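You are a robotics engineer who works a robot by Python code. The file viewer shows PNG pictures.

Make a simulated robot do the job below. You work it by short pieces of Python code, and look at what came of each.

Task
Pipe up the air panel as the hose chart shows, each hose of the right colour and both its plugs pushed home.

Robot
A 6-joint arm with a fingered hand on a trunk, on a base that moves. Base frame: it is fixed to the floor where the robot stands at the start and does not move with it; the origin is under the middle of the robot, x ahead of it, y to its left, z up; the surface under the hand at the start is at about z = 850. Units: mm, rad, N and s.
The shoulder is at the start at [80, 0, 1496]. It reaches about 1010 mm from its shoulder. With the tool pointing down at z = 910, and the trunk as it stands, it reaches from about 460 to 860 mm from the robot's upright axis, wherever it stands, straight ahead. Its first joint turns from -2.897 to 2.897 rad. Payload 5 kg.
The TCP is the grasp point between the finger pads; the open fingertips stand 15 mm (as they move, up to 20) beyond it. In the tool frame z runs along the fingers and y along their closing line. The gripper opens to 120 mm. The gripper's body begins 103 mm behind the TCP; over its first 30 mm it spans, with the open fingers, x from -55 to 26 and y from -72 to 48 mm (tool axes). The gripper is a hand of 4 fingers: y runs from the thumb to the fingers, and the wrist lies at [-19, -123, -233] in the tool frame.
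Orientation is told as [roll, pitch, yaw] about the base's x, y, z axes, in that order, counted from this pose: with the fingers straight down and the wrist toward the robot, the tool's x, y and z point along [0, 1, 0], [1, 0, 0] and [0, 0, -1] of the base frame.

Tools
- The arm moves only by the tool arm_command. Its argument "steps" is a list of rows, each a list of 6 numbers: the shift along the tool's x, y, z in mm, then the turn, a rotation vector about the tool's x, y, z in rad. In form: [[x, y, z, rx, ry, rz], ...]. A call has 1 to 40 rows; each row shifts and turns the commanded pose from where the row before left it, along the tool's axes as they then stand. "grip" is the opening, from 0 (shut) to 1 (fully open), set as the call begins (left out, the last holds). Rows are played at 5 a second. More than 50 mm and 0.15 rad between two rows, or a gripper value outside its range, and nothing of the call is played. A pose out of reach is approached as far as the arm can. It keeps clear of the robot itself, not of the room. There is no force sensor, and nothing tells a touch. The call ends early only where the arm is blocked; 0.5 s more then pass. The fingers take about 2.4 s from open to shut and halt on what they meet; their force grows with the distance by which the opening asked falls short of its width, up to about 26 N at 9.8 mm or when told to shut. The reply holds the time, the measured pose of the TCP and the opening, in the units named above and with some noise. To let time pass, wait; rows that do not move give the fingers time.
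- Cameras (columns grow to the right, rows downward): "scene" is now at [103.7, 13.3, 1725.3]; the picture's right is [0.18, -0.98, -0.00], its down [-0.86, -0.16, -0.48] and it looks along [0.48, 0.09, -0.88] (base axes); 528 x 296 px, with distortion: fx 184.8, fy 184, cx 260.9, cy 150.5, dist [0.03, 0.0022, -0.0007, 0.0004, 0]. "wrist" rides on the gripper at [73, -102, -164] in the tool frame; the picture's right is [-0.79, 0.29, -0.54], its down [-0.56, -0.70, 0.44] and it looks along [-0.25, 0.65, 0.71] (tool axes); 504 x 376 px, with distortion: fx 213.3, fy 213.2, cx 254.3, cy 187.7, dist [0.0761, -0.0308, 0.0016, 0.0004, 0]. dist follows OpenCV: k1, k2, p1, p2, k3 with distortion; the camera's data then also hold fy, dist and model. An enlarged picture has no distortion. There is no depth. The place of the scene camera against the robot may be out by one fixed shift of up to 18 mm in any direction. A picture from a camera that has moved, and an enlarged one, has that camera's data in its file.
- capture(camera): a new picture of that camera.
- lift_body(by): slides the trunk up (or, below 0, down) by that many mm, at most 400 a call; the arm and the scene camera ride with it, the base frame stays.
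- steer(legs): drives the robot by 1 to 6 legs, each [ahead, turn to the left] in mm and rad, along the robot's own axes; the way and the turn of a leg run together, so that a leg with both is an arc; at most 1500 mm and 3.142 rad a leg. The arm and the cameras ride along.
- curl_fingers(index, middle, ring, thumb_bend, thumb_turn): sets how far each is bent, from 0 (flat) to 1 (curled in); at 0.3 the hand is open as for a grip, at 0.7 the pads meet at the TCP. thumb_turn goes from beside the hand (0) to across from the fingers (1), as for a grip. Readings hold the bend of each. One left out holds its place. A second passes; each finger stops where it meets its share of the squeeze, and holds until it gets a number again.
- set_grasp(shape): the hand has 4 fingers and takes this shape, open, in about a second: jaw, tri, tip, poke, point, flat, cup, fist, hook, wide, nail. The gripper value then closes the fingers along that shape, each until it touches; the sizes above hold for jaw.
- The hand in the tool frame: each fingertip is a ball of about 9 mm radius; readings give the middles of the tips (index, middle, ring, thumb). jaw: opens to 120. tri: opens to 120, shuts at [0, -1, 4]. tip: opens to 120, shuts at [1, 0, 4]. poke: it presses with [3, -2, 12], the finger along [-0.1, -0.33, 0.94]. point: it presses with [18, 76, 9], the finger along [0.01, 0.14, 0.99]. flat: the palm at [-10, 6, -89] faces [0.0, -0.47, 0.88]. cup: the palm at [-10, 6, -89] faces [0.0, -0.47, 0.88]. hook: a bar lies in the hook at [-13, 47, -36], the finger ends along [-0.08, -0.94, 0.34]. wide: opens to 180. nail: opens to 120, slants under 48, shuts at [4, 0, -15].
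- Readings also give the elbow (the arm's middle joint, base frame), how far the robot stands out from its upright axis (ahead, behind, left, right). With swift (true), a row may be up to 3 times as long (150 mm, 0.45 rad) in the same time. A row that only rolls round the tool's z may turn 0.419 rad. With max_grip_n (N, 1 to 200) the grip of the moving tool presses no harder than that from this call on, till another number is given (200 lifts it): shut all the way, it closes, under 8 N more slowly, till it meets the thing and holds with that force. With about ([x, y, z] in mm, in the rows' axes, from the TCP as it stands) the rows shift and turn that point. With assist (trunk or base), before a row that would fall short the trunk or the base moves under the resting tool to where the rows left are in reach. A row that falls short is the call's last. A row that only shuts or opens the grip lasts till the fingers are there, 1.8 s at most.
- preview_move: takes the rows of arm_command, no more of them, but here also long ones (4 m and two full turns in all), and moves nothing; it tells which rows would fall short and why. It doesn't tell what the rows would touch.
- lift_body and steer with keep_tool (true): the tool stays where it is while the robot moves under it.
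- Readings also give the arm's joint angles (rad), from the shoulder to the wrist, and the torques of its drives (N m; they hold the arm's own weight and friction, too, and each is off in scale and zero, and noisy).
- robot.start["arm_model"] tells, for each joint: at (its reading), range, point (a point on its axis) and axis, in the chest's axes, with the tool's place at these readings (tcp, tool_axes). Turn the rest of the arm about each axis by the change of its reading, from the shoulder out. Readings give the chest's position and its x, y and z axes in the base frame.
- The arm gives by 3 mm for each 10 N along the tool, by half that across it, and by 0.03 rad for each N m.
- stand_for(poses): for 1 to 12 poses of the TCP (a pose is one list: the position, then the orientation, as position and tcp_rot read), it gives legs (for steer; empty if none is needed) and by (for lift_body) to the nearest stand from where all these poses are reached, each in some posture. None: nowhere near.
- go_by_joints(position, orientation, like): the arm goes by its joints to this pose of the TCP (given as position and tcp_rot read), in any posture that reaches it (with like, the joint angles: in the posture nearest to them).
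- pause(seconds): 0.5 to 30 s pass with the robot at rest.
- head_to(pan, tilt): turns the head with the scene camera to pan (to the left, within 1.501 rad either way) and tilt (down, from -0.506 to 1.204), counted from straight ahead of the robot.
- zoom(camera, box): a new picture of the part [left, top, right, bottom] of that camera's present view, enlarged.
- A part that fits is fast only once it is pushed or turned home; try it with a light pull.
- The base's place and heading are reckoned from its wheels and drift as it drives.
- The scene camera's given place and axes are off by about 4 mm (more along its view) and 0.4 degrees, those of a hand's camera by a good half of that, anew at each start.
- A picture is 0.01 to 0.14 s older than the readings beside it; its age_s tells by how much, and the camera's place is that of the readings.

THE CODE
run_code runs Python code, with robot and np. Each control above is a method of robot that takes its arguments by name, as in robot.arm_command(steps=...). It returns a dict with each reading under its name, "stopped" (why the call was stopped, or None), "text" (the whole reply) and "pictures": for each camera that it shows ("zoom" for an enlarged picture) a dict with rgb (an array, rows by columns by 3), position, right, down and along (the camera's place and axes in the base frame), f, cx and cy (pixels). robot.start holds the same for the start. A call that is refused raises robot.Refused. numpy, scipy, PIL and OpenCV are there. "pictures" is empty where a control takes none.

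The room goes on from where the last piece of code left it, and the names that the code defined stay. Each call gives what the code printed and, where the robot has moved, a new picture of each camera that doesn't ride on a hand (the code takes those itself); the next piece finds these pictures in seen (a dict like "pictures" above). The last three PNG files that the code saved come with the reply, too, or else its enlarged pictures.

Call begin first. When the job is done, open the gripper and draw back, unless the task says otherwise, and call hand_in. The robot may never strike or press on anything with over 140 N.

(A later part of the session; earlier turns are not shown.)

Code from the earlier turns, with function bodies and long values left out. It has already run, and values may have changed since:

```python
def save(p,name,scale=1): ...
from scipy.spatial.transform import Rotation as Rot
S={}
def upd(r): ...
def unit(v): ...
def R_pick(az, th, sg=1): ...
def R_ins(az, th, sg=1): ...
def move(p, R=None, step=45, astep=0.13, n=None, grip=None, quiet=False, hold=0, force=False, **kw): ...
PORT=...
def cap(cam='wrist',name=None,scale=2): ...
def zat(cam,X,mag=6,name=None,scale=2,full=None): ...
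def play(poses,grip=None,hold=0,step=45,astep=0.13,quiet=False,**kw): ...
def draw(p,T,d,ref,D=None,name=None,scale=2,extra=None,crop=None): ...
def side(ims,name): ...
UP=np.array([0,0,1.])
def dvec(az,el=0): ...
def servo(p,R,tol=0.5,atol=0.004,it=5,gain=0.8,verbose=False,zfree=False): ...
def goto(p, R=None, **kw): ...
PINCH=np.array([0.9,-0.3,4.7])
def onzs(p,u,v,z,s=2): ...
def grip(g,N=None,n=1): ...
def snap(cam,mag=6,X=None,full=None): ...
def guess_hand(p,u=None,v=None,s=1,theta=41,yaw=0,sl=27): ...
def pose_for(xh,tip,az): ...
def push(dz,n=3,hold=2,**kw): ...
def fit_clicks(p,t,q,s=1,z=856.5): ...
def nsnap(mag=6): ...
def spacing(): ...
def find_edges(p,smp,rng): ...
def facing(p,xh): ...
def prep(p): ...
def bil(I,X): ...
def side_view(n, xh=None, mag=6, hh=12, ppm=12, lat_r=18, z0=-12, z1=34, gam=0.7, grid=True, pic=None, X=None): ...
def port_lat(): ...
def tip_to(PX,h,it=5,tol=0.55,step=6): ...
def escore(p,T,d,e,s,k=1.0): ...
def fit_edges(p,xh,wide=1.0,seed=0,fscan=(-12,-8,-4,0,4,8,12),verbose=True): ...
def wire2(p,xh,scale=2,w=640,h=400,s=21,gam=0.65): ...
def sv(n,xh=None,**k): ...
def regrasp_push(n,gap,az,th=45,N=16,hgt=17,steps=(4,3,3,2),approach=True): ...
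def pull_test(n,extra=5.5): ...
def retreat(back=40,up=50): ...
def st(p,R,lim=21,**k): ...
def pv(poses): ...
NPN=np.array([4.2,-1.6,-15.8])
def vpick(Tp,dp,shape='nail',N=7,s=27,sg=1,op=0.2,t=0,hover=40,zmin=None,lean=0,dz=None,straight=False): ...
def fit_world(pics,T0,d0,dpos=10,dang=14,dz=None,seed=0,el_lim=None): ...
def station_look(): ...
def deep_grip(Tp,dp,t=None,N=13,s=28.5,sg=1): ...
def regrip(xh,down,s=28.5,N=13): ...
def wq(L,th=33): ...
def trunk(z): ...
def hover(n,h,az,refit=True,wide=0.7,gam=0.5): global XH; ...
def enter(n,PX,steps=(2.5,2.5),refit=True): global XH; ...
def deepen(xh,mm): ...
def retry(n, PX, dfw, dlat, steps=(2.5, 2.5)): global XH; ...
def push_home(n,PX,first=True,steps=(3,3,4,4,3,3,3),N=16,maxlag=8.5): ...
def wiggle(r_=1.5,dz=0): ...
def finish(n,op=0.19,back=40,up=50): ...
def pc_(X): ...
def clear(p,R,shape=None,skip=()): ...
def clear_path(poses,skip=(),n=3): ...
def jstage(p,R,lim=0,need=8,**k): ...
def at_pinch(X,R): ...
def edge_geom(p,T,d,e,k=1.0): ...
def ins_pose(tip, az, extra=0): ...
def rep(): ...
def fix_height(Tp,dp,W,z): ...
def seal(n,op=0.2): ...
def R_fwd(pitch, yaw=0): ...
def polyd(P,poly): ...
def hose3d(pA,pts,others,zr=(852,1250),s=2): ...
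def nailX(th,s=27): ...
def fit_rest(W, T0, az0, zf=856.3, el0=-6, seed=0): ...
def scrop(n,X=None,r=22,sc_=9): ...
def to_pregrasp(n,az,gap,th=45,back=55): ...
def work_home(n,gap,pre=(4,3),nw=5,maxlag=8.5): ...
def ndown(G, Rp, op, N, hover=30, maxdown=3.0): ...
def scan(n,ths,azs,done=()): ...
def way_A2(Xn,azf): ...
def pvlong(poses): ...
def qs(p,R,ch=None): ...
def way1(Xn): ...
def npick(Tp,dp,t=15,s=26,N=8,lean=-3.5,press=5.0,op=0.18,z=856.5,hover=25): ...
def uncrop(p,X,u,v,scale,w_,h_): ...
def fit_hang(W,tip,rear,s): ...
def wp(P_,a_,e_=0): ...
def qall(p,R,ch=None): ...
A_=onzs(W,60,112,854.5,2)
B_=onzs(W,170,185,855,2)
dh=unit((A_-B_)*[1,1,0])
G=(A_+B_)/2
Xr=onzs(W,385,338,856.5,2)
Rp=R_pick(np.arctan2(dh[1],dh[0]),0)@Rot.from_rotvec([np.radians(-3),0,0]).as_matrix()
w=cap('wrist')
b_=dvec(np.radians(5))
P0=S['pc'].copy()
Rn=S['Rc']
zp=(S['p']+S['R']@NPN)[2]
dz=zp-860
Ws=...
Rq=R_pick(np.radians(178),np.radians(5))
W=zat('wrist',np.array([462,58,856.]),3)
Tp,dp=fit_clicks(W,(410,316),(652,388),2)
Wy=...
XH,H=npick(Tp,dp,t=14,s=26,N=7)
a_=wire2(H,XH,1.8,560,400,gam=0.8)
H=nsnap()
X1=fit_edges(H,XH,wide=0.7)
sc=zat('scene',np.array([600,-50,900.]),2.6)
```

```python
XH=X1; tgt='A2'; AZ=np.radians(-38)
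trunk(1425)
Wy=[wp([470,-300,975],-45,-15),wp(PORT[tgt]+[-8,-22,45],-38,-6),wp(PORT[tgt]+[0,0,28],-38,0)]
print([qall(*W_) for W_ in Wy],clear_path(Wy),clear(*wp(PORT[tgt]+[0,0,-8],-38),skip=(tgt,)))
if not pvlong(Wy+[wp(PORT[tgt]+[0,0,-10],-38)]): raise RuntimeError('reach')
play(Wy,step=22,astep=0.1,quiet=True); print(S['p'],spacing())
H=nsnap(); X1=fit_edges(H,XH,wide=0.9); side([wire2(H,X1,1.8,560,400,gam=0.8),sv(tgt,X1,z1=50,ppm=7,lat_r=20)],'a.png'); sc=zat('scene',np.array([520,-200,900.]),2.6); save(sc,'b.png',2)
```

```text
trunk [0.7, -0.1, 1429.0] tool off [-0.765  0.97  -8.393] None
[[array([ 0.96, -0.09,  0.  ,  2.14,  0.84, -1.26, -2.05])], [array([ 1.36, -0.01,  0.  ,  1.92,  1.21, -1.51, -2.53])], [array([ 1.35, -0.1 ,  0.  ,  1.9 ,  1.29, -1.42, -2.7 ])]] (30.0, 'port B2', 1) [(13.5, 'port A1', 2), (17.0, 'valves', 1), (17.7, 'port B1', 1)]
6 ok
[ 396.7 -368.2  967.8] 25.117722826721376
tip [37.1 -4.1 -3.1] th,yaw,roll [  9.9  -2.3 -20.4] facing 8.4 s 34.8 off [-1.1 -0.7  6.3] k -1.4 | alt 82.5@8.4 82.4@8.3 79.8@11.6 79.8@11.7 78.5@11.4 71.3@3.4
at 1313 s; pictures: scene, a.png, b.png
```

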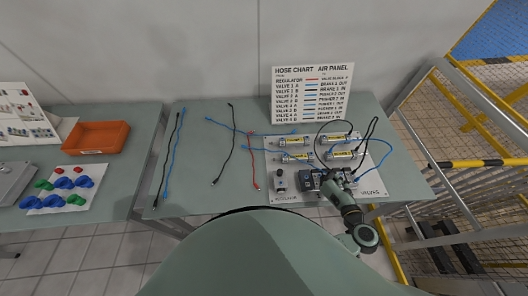

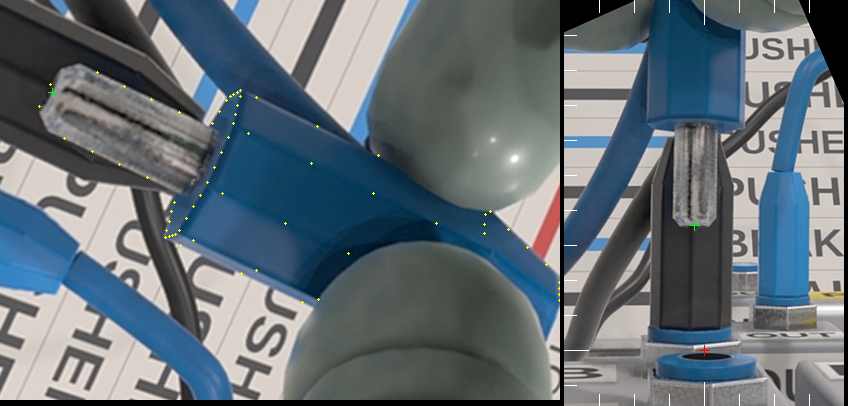

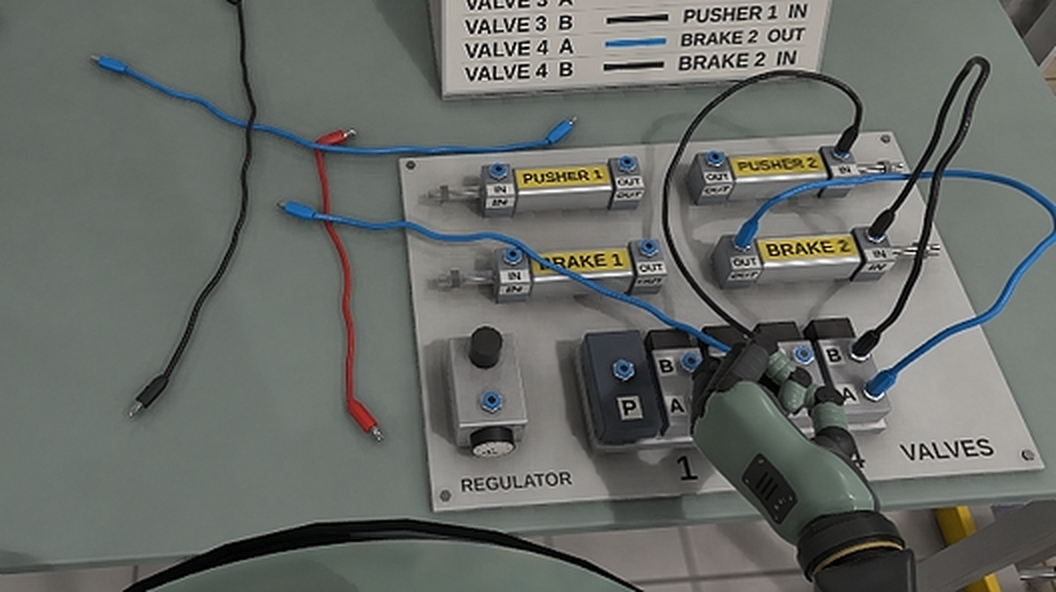

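```python
XH=X1; print(clear(*wp(PORT[tgt]+[0,0,-8],-38),skip=(tgt,)),qall(*wp(PORT[tgt]+[0,0,-8],-38)))
PX=hover(tgt,11,AZ,wide=0.6,gam=0.8); rep()
```

```text
[(16.6, 'port A1', 2), (20.7, 'port B2', 0), (21.5, 'port B1', 1)] [array([ 1.38, -0.11,  0.  ,  1.73,  1.45, -1.38, -2.93])]
at [ 400.3 -370.5  960.4] spacing 25.1 [5.3, 10.4, -13.9] [2.8, -14.4, -17.0]
tip [35.8 -4.2 -4.7] th,yaw,roll [  9.9  -2.8 -20.3] facing 8.7 s 33.2 off [-0.9 -0.5  5.1] k -1.6 | alt 78.6@8.6 78.6@8.7 77.5@8.7 77.1@8.3 77.1@8.3 73.5@12.2
ring ends -5.9 12.0 width 17.9 centre 3.05 z-range (np.float64(-5.9), np.float64(5.0)) elev -0.7
tip rel [-0.542  3.02  10.983] dir [-0.01   0.002 -1.   ]
[ 400.3 -370.5  960.4] lag [-2.868  0.553 -7.145] [5.3, 10.4, -13.9] [2.8, -14.4, -17.0] 7.46 9.72
at 1314 s; pictures: scene, a.png
```

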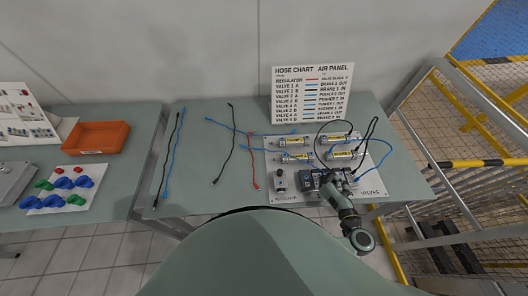

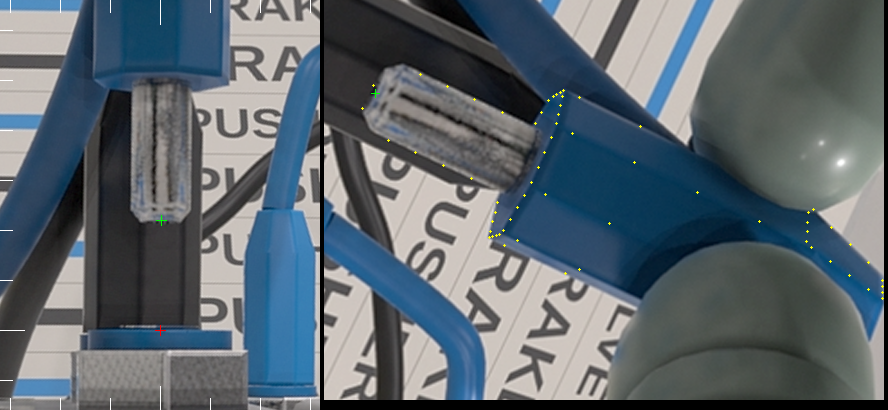

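```python
PX=PORT[tgt]+S['sv']['lat']*0.35; XH=deepen(XH,2.0)
PX=enter(tgt,PX,steps=(2.0,2.0,1.5),refit=False)
```

```text
tip rel [1.518 1.35  1.528] dir [-0.012 -0.001 -1.   ] its 4
p [ 400.4 -371.1  949.2] lag [-1.815  1.588 -8.818] [5.3, 10.4, -13.9] [2.8, -14.4, -17.0] tq 8.66 9.55 
   tip [ 1.118 -0.65  -0.072]
p [ 400.6 -370.7  946.7] lag [-1.615  1.988 -9.318] [5.3, 10.4, -13.9] [2.8, -14.4, -17.0] tq 8.03 9.61 
   tip [ 1.349 -0.101 -2.56 ]
p [ 401.4 -371.5  947. ] lag [-0.815  1.188 -7.518] [5.3, 10.4, -13.9] [2.8, -14.4, -17.0] tq 8.06 8.95 
   tip [ 2.149 -0.901 -2.26 ]
at 1320 s; pictures: scene, a.png
```

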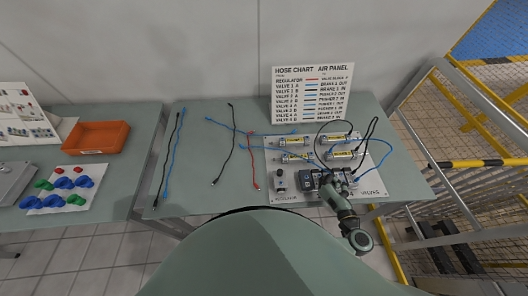

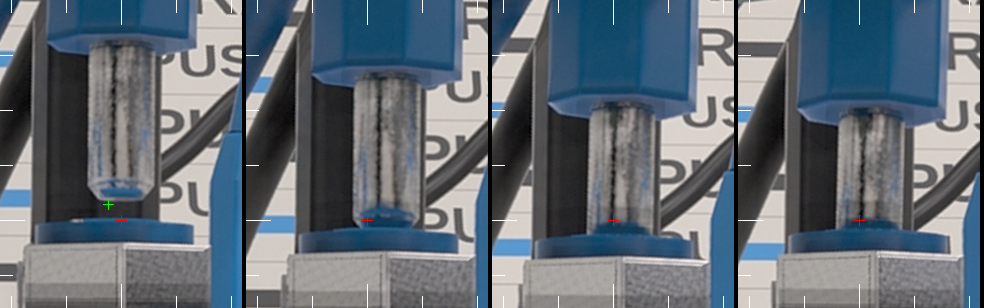

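```python
S['pc']=S['pc']+[-1,1,-9]; ims=[]
for dz in (2,2,2,2):
    push(dz,n=2,hold=1); ims.append(sv(tgt,None,z1=26))
    if S['p'][2]-S['pc'][2]>3.5 or spacing()<21: break
side(ims,'a.png'); print(clear(S['p'],S['R'],skip=(tgt,)),S['r']['joint angles'])
```

```text
p [ 400.2 -370.9  945.2] lag [-1.015  0.788  1.682] [6.5, 11.6, -14.1] [2.8, -14.4, -17.0] tq 7.24 8.47 
p [ 400.6 -370.7  943.2] lag [-0.615  0.988  1.682] [6.4, 9.9, -14.0] [2.7, -15.6, -17.2] tq 6.52 7.42 
p [ 401.2 -371.   941.2] lag [-0.015  0.688  1.682] [6.4, 9.9, -14.0] [2.7, -15.6, -17.2] tq 6.8 7.72 
p [ 401.6 -372.3  939.8] lag [ 0.385 -0.612  2.282] [5.4, 10.7, -14.4] [1.2, -14.3, -16.3] tq 5.6 5.91 
[(13.7, 'port A1', 2), (18.0, 'port B2', 0), (18.4, 'valves', 4)] [1.374, -0.106, 0.0, 1.717, 1.442, -1.37, -2.932]
at 1323 s; pictures: scene, a.png
```

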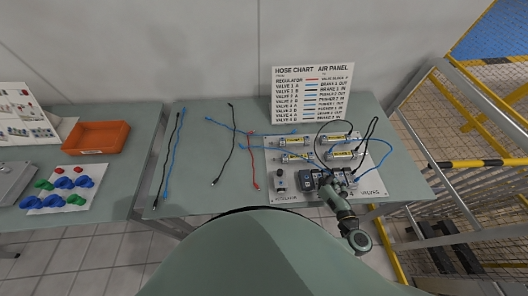

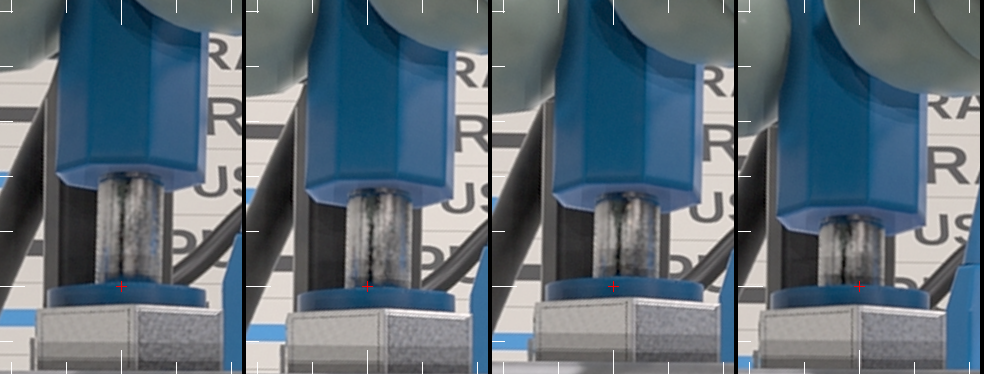

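```python
def to_pregrasp2(n,az,gap,th=45,back=50,up=8,mode='level'):
    h=dvec(az); Rg=R_ins(az,np.radians(th)); Pg=PORT[n]+[0,0,gap+16]-Rg@PINCH
    z_=unit(np.r_[S['Rc'][:2,2],0]); P1=S['pc']-z_*28+[0,0,6]; P2=Pg-h*back+[0,0,up+12]; P3=Pg-h*26+[0,0,1]
    c=clear_path([(P1,S['Rc']),(P2,Rg)],skip=(n,)); c2=[clear(P,Rg,shape='tip',skip=(n,))[0] for P in (P3,Pg-h*13,Pg-[0,0,gap])]; print(c,c2)
    if c[0]<2 or min(c2)[0]<0 or not pvlong([(P1,S['Rc']),(P2,Rg),(Pg,Rg),(Pg-[0,0,16],Rg)]): raise RuntimeError('room')
    move(P1,step=8,quiet=True); move(P2,Rg,step=12,astep=0.07,quiet=True)
    upd(robot.set_grasp(shape='tip')); grip(0.2,16,0); goto(P3,Rg,step=10,hold=1,quiet=True)
    goto(Pg,Rg,step=6,hold=1,quiet=True); servo(Pg,Rg,tol=1.2,atol=.03,it=2)
ims=[]
wiggle(1.0,1.5); ims.append(sv(tgt,None,z1=26))
lag=S['p'][2]-S['pc'][2]; push(-(lag),n=2,hold=1)
grip(0.22,None,0); ims.append(sv(tgt,None,z1=26))
to_pregrasp2(tgt,np.radians(-42),6)
w=zat('wrist',PORT[tgt]+[5,5,25],3); side(ims+[draw(w,None,None,None,scale=1.3)],'a.png')
```

```text
p [ 399.  -370.   937.6] lag [-2.215  1.688  1.582] [5.7, 10.2, -13.8] [2.6, -12.8, -15.6] tq 5.7 6.84 
p [ 399.  -370.1  937.7] lag [-2.215  1.588  0.1  ] [5.7, 10.2, -13.8] [2.6, -12.8, -15.6] tq 6.95 7.44 
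grip 0.22 w 27.8 [4.2, 22.8, -14.5] [3.9, -23.1, -16.7]
(14.0, 'port A1', 1) [(19.6, 'valves', 0), (18.6, 'valves', 0), (12.6, 'valves', 0)]
5 ok
grip 0.2 w 23.4 [0.7, 17.6, 3.9] [0.0, -18.7, 3.3]
servo left [-0.068  0.191 -0.653] [-0.005  0.007 -0.001] its 1
at 1338 s; pictures: scene, a.png
```

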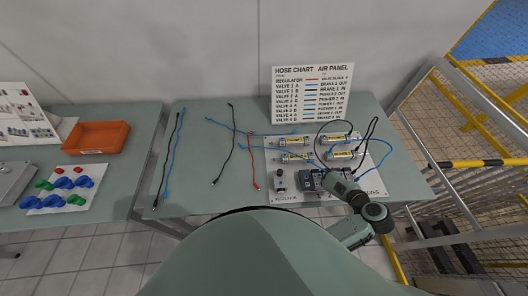

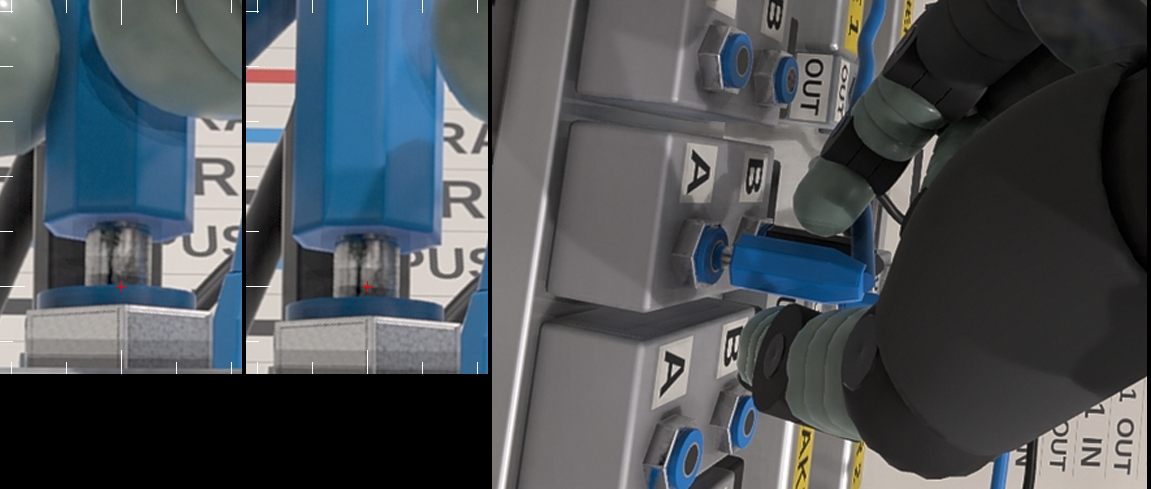

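```python
grip(0,16,2); print(spacing())
ims=work_home(tgt,6); side(ims[-5:],'a.png')
```

```text
grip 0 w 9.6 [1.7, 12.8, 4.7] [-0.2, -14.2, 3.0]
27.120103244641236
p [ 388.3 -362.8  939.8] lag [-0.807  1.449  4.842] [1.7, 12.8, 4.7] [-0.5, -14.2, 2.9] tq 7.67 6.71 
p [ 388.9 -362.7  937.6] lag [-0.207  1.549  5.642] [1.7, 12.8, 4.7] [-0.5, -14.2, 2.9] tq 5.76 4.67 
p [ 387.9 -363.1  935.2] lag [-0.31   0.352  5.242] [1.7, 12.8, 4.7] [-0.5, -14.2, 2.9] tq 5.54 5.06 
p [ 388.6 -363.5  933.3] lag [ 0.39  -0.048  5.342] [1.7, 12.8, 4.7] [-0.4, -14.4, 3.8] tq 4.87 4.92 
p [ 386.9 -363.5  932.6] lag [-1.31  -0.048  6.642] [1.7, 12.8, 4.7] [-0.4, -14.4, 3.8] tq 3.99 3.77 
p [ 386.7 -361.7  931. ] lag [-1.51   1.752  7.042] [1.7, 11.9, 4.6] [-0.4, -14.4, 3.8] tq 4.72 4.19 
travel 10.5
at 1352 s; pictures: scene, a.png
```

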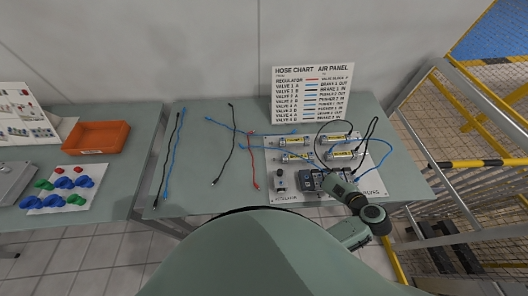

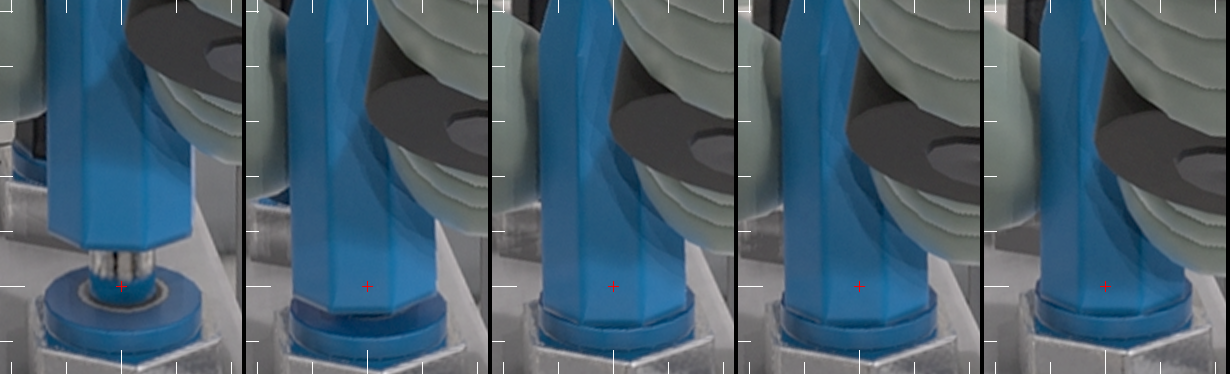

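```python
ims=seal(tgt); h_=dvec(np.radians(-42))
Wy=[(S['pc']-h_*32+[0,0,4],S['Rc']),(S['pc']-h_*36+[0,0,70],S['Rc']),(np.array([480,-290,1030.]),R_ins(np.radians(-60),np.radians(55))),(np.array([600,-80,1000.]),R_pick(np.radians(95),np.radians(-10)))]
print(clear_path(Wy,skip=(tgt,)))
if not pvlong(Wy): raise RuntimeError('reach')
play(Wy[:2],step=12,quiet=True); play(Wy[2:],step=35,quiet=True); trunk(1490); upd(robot.set_grasp(shape='nail')); grip(0.18,8,0)
Rq=R_pick(np.radians(85),np.radians(12)); move(np.array([662,-15,925.]),Rq,step=25,hold=1,quiet=True); print(S['p'],S['p']-S['pc'])
W=zat('wrist',np.array([668,10,856.]),3); side(ims,'a.png'); save(W,'b.png',2)
```

```text
p [ 388.  -362.9  933.6] lag [-0.21   0.552  0.6  ] [1.5, 12.4, 3.5] [1.7, -15.2, 3.4] tq 11.33 10.0 
p [ 388.  -362.2  934.7] lag [-0.21   1.252 -0.8  ] [2.5, 12.3, 5.1] [3.7, -15.4, 2.9] tq 12.37 10.22 
p [ 388.1 -362.3  934.2] lag [-0.11   1.152  0.2  ] [2.5, 12.3, 5.1] [2.1, -14.6, 3.3] tq 11.6 10.24 
p [ 385.3 -361.1  930.7] lag [-2.91   2.352  3.7  ] [2.1, 10.8, 3.7] [-0.8, -14.4, 3.2] tq 7.59 6.72 
p [ 386.5 -361.6  932.2] lag [-1.71   1.852  2.   ] [1.8, 12.1, 5.3] [-0.1, -13.1, 3.0] tq 12.04 8.59 
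grip 0.2 w 24.0 [0.9, 22.1, 4.6] [0.4, -22.3, 3.1]
(10.0, 'valves', 0)
7 ok
trunk [-0.5, -0.7, 1483.4] tool off [-0.9  0.3  0.4] None
grip 0.18 w 22.9 [3.4, 18.9, -14.6] [4.0, -20.4, -16.6]
[659.3 -15.7 925.1] [-2.7 -0.7  0.1]
at 1370 s; pictures: scene, a.png, b.png
```

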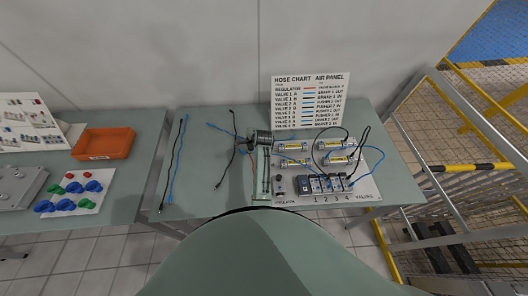

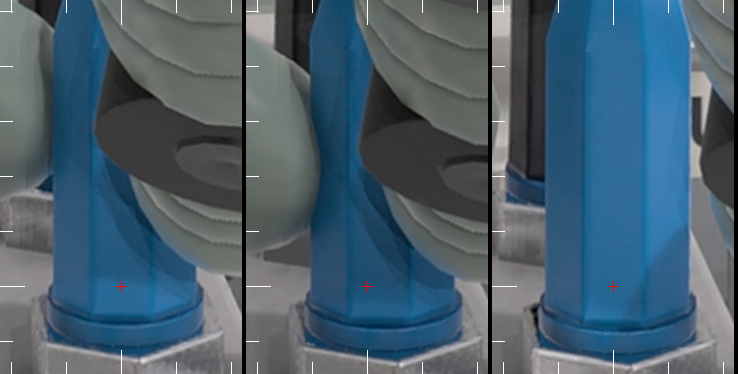

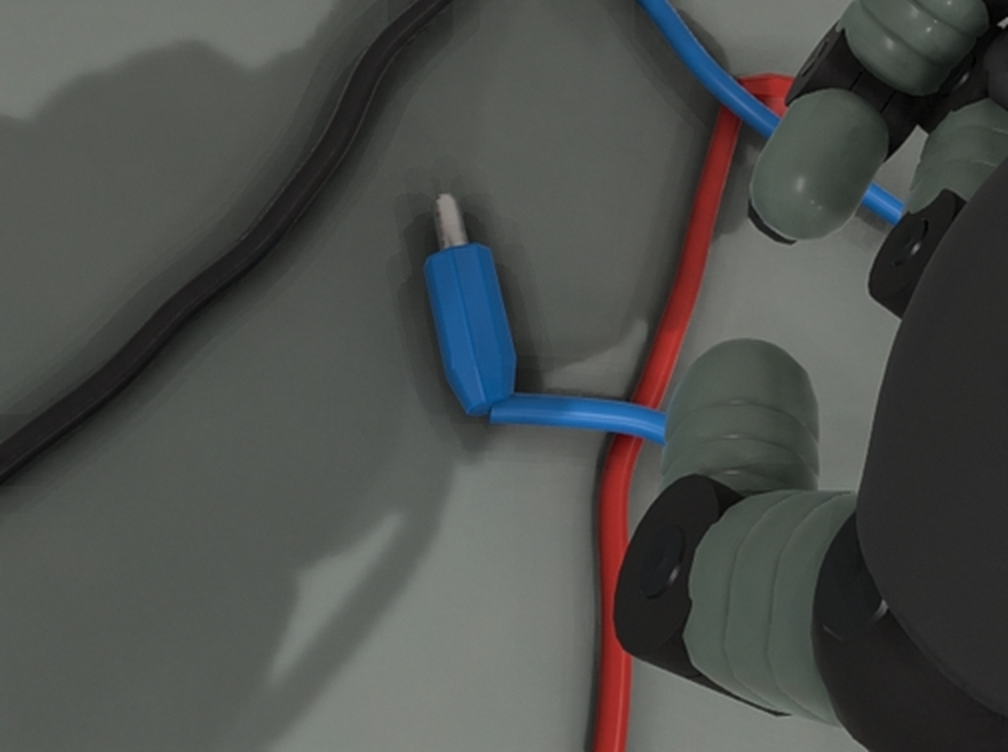

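```python
T0=onzs(W,446,196,855,2); Q0=onzs(W,482,408,860,2); print(T0,Q0,np.linalg.norm(T0-Q0))
Tp,dp,im=fit_rest(W,T0,np.arctan2(*(T0-Q0)[[1,0]])); side([im],'a.png')
e1=unit(dp*[1,1,0]); e2=np.cross(UP,e1)
for nm,pts in (('k2',[(380,50),(330,150),(260,245),(160,330),(0,470)]),('red',[(725,120),(700,250),(660,370),(620,470),(608,600)])):
    for u in pts: X_=onzs(W,*u,853,2); print(nm,X_.round(),'s %.0f lat %.0f'%((Tp-X_)@e1,(X_-Tp)@e2))
```

```text
[702.667  33.898 855.   ] [660.363  11.695 860.   ] 48.03793176709015
T [701.474  34.362 856.392] az 32.0 el 0.4 score 117.9
k2 [732.  60. 853.] s -39 lat 6
k2 [704.  60. 853.] s -15 lat 20
k2 [678.  63. 853.] s 4 lat 37
k2 [656.  72. 853.] s 19 lat 56
k2 [624.  84. 853.] s 39 lat 83
red [751. -20. 853.] s -13 lat -72
red [715. -23. 853.] s 19 lat -55
red [684. -21. 853.] s 44 lat -38
red [661. -19. 853.] s 62 lat -24
red [637. -23. 853.] s 85 lat -15
at 1370 s; pictures: a.png
```

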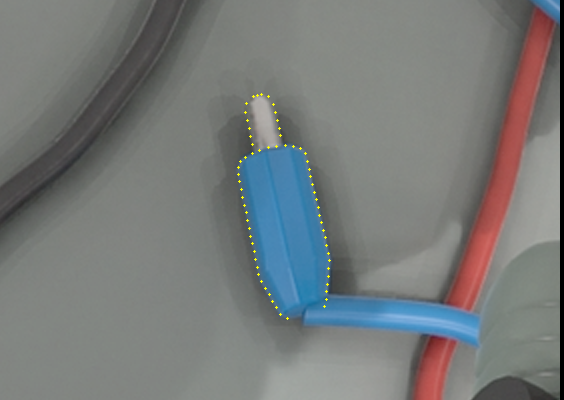

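```python
def sweep(Rr,a0,a1,Rq,finger=0,rad=31,z=862.5,hover=25):
    ft=np.array(S['r']['fingertips'][finger]); P=lambda a,h=0: (np.r_[Rr[:2]+rad*dvec(np.radians(a))[:2],z+h]-Rq@ft)
    goto(P(a0,hover),Rq,step=18,hold=1,quiet=True); goto(P(a0,6),Rq,step=8,hold=1,quiet=True); servo(P(a0,6),Rq,tol=1.2,atol=.02,it=2); goto(P(a0),Rq,step=4,hold=1,quiet=True)
    off=S['pc']-S['p']; play([(P(a)+off,S['Rc']) for a in np.linspace(a0,a1,8)[1:]],step=6,hold=1,quiet=True); rep()
    move(S['pc']+[0,0,25],step=8,quiet=True)
grip(0.33,8,0); Rr=Tp-dp*46
sweep(Rr,-6,60,R_pick(np.radians(90),0))
grip(0.18,8,0); Rq=R_pick(np.radians(80),np.radians(12)); goto(np.array([660,0,903.]),Rq,step=15,hold=1,quiet=True)
W=zat('wrist',Rr+[0,23,0],3.5); save(W,'a.png',2)
```

```text
grip 0.33 w 38.4 [3.2, 29.2, -14.0] [3.7, -30.3, -16.1]
servo left [-1.824  0.576  0.4  ] [-0.005 -0.    -0.004] its 1
[649.5  33.4 848.2] lag [-0.974  1.429  1.44 ] [3.2, 29.2, -14.0] [3.7, -30.3, -16.1] 15.86 10.34
grip 0.18 w 22.4 [4.3, 19.5, -15.1] [2.3, -20.3, -16.6]
at 1381 s; pictures: scene, a.png
```

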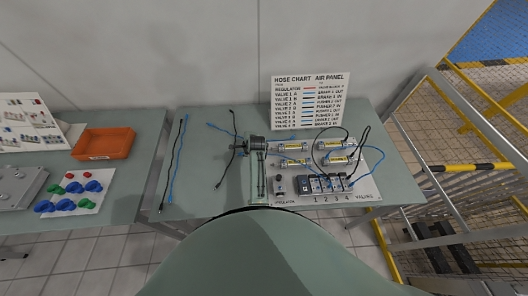

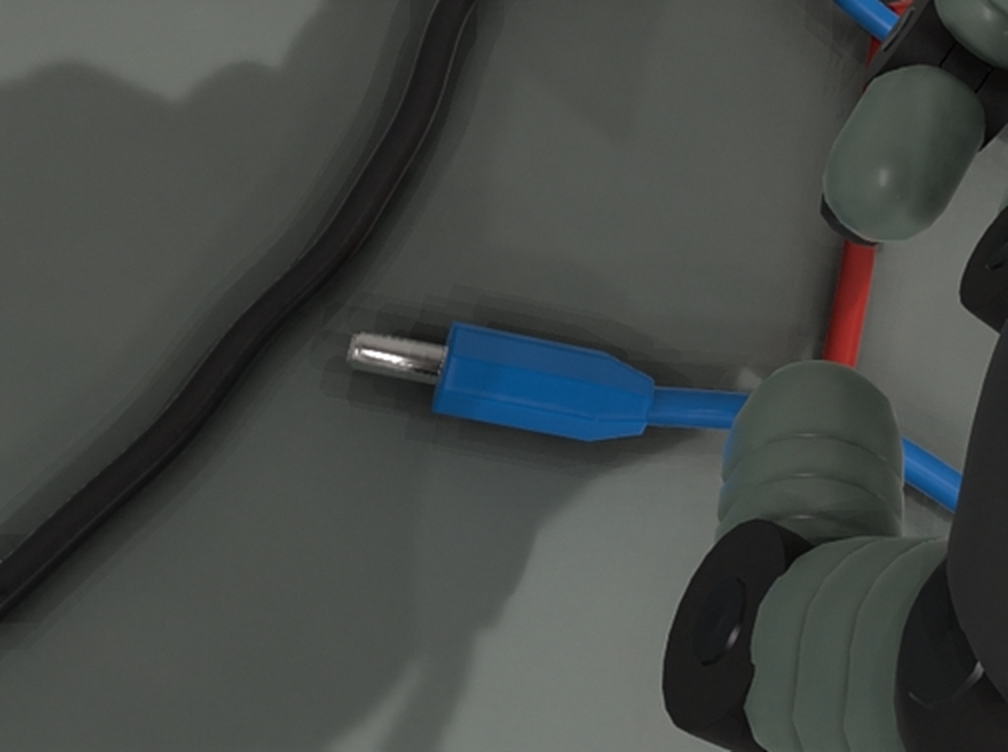

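```python
def sync(): S['pc']=S['p'].copy()
def npick(Tp,dp,t=15,s=26,N=8,lean=-3.5,press=4.5,op=0.18,z=856.5,hover=25,da=0):
    grip(op,N,0); sync(); Rp=R_pick(np.arctan2(dp[1],dp[0])+np.radians(da),np.radians(t))@Rot.from_rotvec([np.radians(lean),0,0]).as_matrix()
    G=Tp-dp*s; G[2]=z+2; Pg=G-Rp@NPN; c=clear(Pg,Rp,skip=('table',) if z<858 else ('table','panel'))
    if c[0][0]<1 or not pv([(Pg+[0,0,hover],Rp),(Pg,Rp)]): print(c); raise RuntimeError('room')
    goto(Pg+[0,0,hover],Rp,step=20,quiet=True); goto(Pg+[0,0,13],Rp,step=10,hold=1,quiet=True); servo(Pg+[0,0,13],Rp,tol=1.0,atol=.015,it=3)
    goto(Pg+[0,0,7],Rp,step=6,hold=1,quiet=True); sync()
    for i in range(8):
        move(S['pc']+[0,0,-2],hold=1,quiet=True)
        if S['p'][2]-S['pc'][2]>press or S['p'][2]<Pg[2]-1.5: break
    print('down',S['p']-Pg,'lag %.1f'%(S['p'][2]-S['pc'][2]),'tips z',(S['p']+np.array(S['r']['fingertips'])@S['R'].T)[[0,3],2])
    grip(0,N,2); print('spacing %.1f'%spacing())
    move(S['pc']+[0,0,4],hold=2,quiet=True); move(S['pc']+[0,0,22],step=7,hold=1,quiet=True); print('lifted, spacing %.1f'%spacing())
    H=nsnap(); x=fit_edges(H,guess_hand(H,theta=t-np.degrees(np.arcsin(dp[2])),yaw=da,sl=s)); return x,H
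Tp,dp=fit_clicks(W,(349,350),(650,405),2)
XH,H=npick(Tp,dp,t=18,s=25.5,da=-10,lean=-1); side([wire2(H,XH,1.8,560,400,gam=0.8)],'a.png')
tgt='p2out'
for a_ in (-100,-105,-110):
    print(a_,[clear(*wp(PORT[tgt]+[0,0,-8],a_,e_),skip=(tgt,))[0] for e_ in (0,4)])
```

```text
len 46.4 tip [660.758  55.555 856.496] az 95.4 moved 0.4
grip 0.18 w 22.4 [4.3, 19.5, -15.1] [2.3, -20.3, -16.6]
servo left [ 0.111 -0.304 -0.396] [0.002 0.    0.004] its 0
down [-0.611  1.004  1.896] lag 5.2 tips z [860.114 860.227]
grip 0 w 9.5 [5.7, 11.0, -14.9] [3.7, -17.0, -18.8]
spacing 28.3
lifted, spacing 29.2
tip [25.6 -7.3 -2.2] th,yaw,roll [ 17.7 -10.6   9.2] facing 8.3 s 25.2 off [-2.  -0.5  6. ] k -2.0 | alt 63.4@8.2 63.4@8.3 63.4@8.2 63.1@8.0 62.6@-8.8 61.2@1.5
-100 [(-11.6, 'b1', 16), (-11.7, 'b1', 16)]
-105 [(5.0, 'b1', 16), (-2.1, 'panel', 16)]
-110 [(-4.2, 'p1', 16), (-3.8, 'p1', 16)]
at 1392 s; pictures: scene, a.png
```

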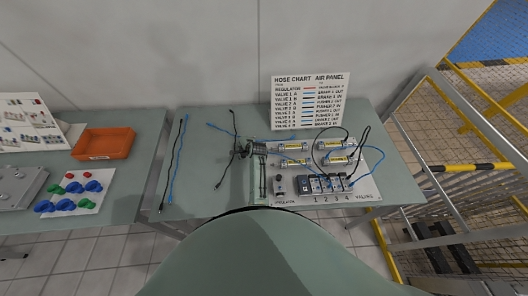

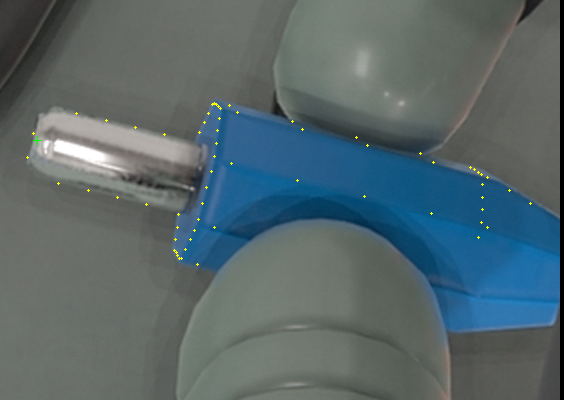

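```python
move(S['pc']+[0,0,-21],step=7,hold=1,quiet=True); grip(0.18,None,0); move(S['pc']+[0,0,25],step=10,quiet=True); sync()
goto(np.array([660,0,903.]),R_pick(np.radians(95),np.radians(12)),step=15,hold=1,quiet=True)
W=snap('wrist',3.5,Tp-dp*23); Tp,dp,im=fit_rest(W,Tp,np.arctan2(dp[1],dp[0])); side([im],'b.png')
for y_ in (0,6,10):
    Xn=nailX(18); Xn[4]=np.radians(y_); Xn[1]+=27*np.sin(Xn[4])
    print(y_,[(a_,clear(*pose_for(Xn,PORT[tgt]+[0,0,-8],np.radians(a_)),shape='nail',skip=(tgt,))[0]) for a_ in (-100,-105,-110)])
```

```text
grip 0.18 w 22.3 [4.2, 19.5, -15.5] [3.9, -21.1, -16.9]
T [659.704  58.155 855.913] az 94.4 el -1.6 score 120.2
0 [(-100, (-14.9, 'b1', 16)), (-105, (-1.3, 'b1', 16)), (-110, (4.1, 'p1', 16))]
6 [(-100, (-4.5, 'b1', 16)), (-105, (3.3, 'b1', 16)), (-110, (9.8, 'p1', 16))]
10 [(-100, (3.1, 'b1', 16)), (-105, (9.0, 'b1', 16)), (-110, (14.4, 'p2', 0))]
at 1397 s; pictures: scene, b.png
```

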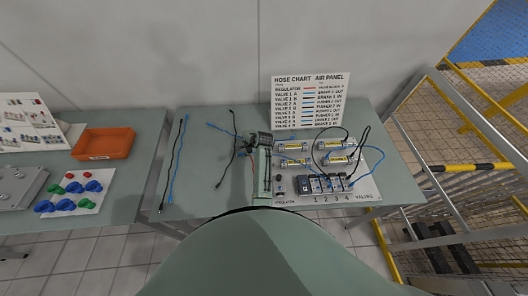

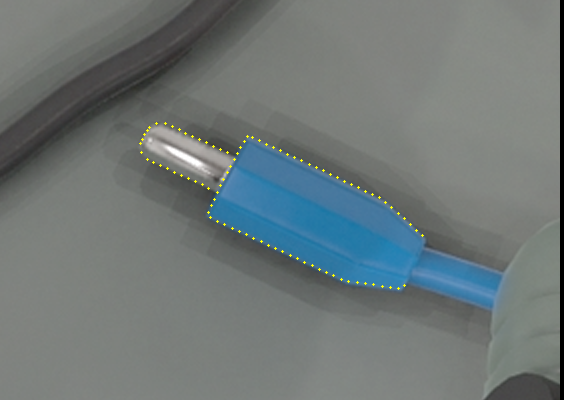

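```python
XH,H=npick(Tp,dp,t=18,s=25.5,da=11,lean=-4); a_=wire2(H,XH,1.8,560,400,gam=0.8); AZ=np.radians(-109)
print(clear(*wp(PORT[tgt]+[0,0,-8],-109),skip=(tgt,)))
Wy=[(S['pc']+[0,-25,55],S['Rc']),wp([665,-110,975],-100,-35),wp([670,-250,975],-105,-10)]
print(clear_path(Wy,skip=('table',)))
if not pvlong(Wy) or spacing()<26: raise RuntimeError('stop')
play(Wy,step=22,astep=0.1,quiet=True); print(S['p'],spacing())
H=nsnap(); X1=fit_edges(H,XH,wide=0.7); side([a_,wire2(H,X1,1.8,560,400,gam=0.8)],'a.png'); sc=zat('scene',np.array([560,-330,930.]),3.5); save(sc,'b.png',2)
```

```text
grip 0.18 w 22.1 [4.2, 19.5, -15.5] [3.9, -21.1, -16.9]
servo left [ 0.435 -0.533 -0.082] [ 0.001 -0.001 -0.001] its 0
down [ 0.765 -2.367  2.882] lag 6.4 tips z [862.437 860.693]
grip 0 w 10.3 [4.9, 10.4, -14.7] [3.5, -17.0, -19.6]
spacing 27.9
lifted, spacing 28.9
tip [26.  -0.5 -1.1] th,yaw,roll [19.9  3.8  7.7] facing -1.2 s 25.2 off [-2.1 -0.6  5.8] k -0.3 | alt 66.9@-1.1 66.5@1.6 66.5@1.7 66.4@0.1 66.2@2.0 66.1@2.1
[(10.2, 'p1', 16), (13.6, 'p2', 0), (16.2, 'b1', 16)]
(83.7, 'port p1in', 1)
6 ok
[ 671.  -264.3  994.4] 28.906919586839415
tip [27.4  1.5 -2.8] th,yaw,roll [14.5  8.5 22.8] facing 1.4 s 25.6 off [-1.5 -0.7  6.4] k -0.4 | alt 34.1@1.5 32.6@-21.0 32.2@-16.4 32.2@-11.7 31.9@-11.5 31.2@-19.2
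at 1416 s; pictures: scene, a.png, b.png
```

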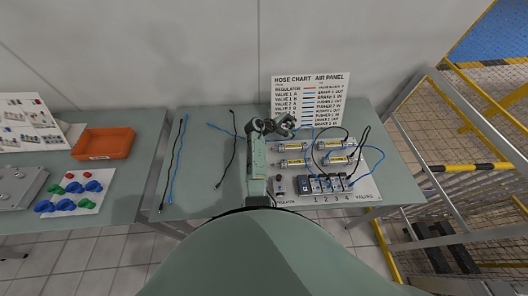

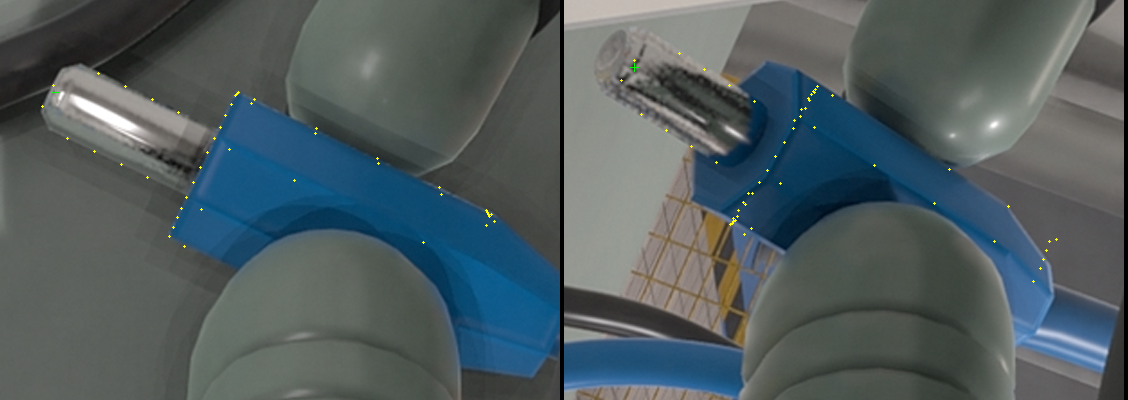

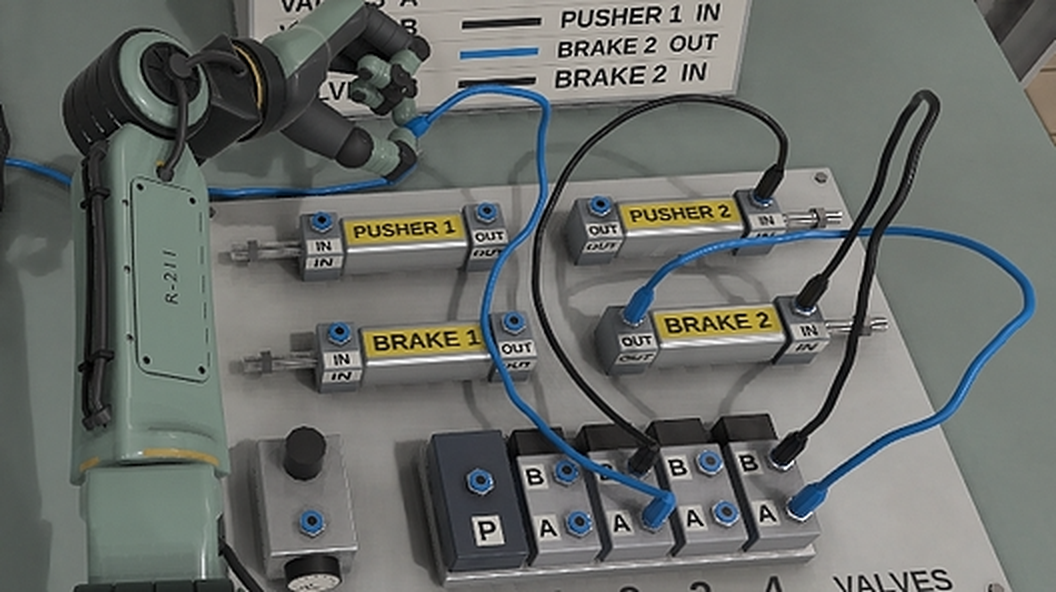

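```python
X1=fit_edges(H,guess_hand(H,theta=-12,yaw=5,sl=25.5),wide=1.0); a_=wire2(H,X1,1.8,560,400,gam=0.8)
Rn=S['Rc']; Wy=[(np.array([660,-340,1060.]),Rn),(np.array([650,-440,1060.]),Rn)]
print(clear_path(Wy))
if not pvlong(Wy): raise RuntimeError('stop')
play(Wy,step=18,quiet=True); print(S['p'],spacing())
H=nsnap(); X1=fit_edges(H,X1,wide=1.0); side([a_,wire2(H,X1,1.8,560,400,gam=0.8)],'a.png'); sc=zat('scene',np.array([580,-380,980.]),3.2); save(sc,'b.png',2); w=cap('wrist'); save(w,'c.png',1.5)
```

```text
tip [ 26.7   2.7 -12.5] th,yaw,roll [-3.1 12.2  0.6] facing 14.3 s 22.5 off [ 0.3 -0.5  4.2] k -0.4 | alt 11.9@14.8 11.2@28.6 10.8@30.9 10.8@27.6 10.2@25.8 10.0@20.7
(94.8, 'chart', 2)
2 ok
[ 651.2 -439.  1058.8] 15.346986674914396
tip [ 31.3  -0.1 -11.9] th,yaw,roll [-0.5  5.9  7.7] facing 14.9 s 26.6 off [ 0.1 -0.8  4.3] k -1.2 | alt 18.9@14.9 18.5@14.3 18.1@14.1 16.7@19.4 16.6@19.9 16.4@20.0
at 1422 s; pictures: scene, a.png, b.png, c.png
```

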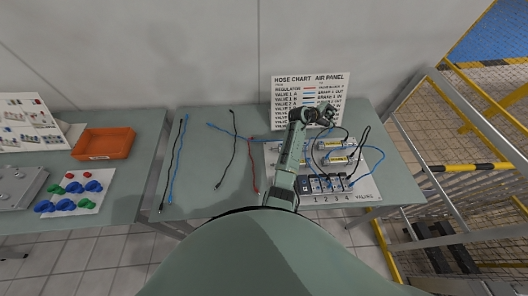

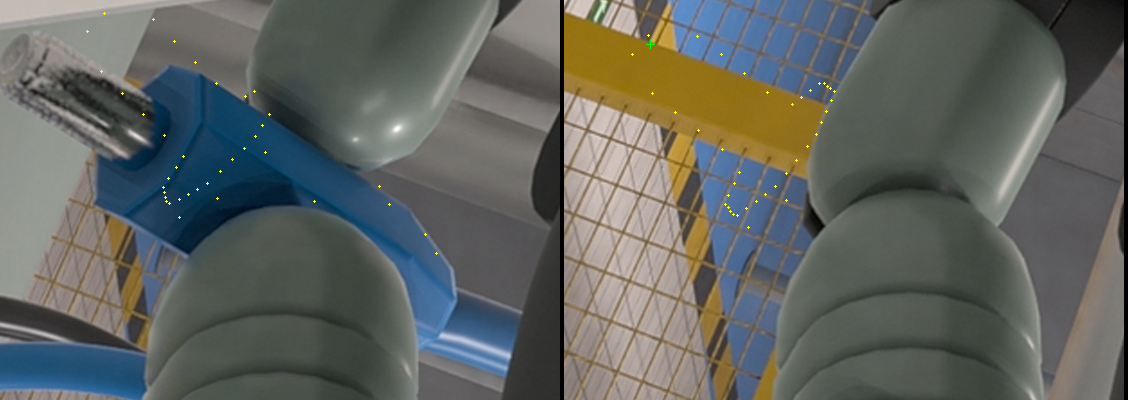

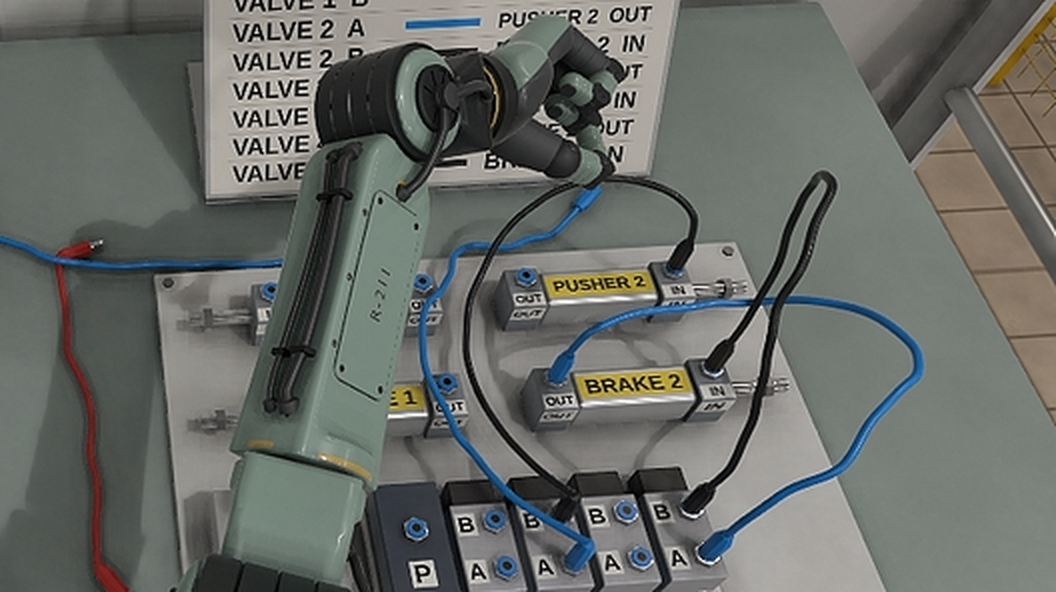

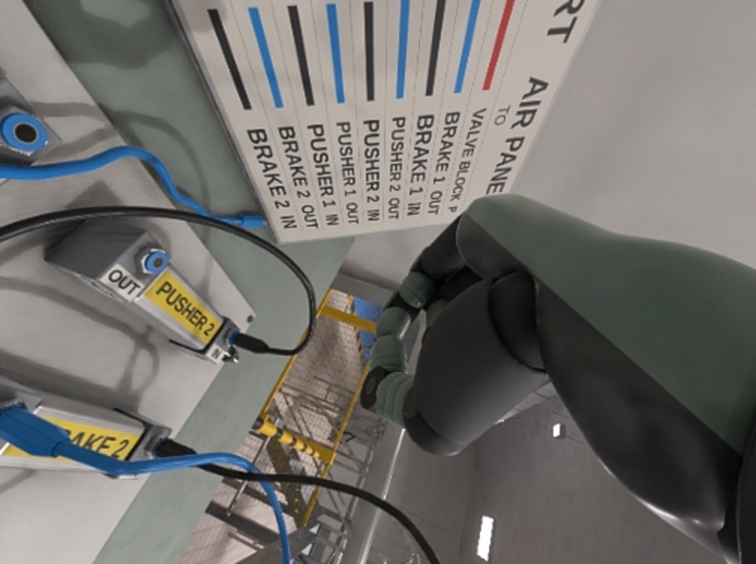

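```python
Sc=cap('scene','s.png',2.5); W=cap('wrist','w.png',2.5)
Z=zat('scene',np.array([600,-400,880.]),2.6,'z.png',2.5)
```

```text
at 1422 s; pictures: s.png, w.png, z.png
```

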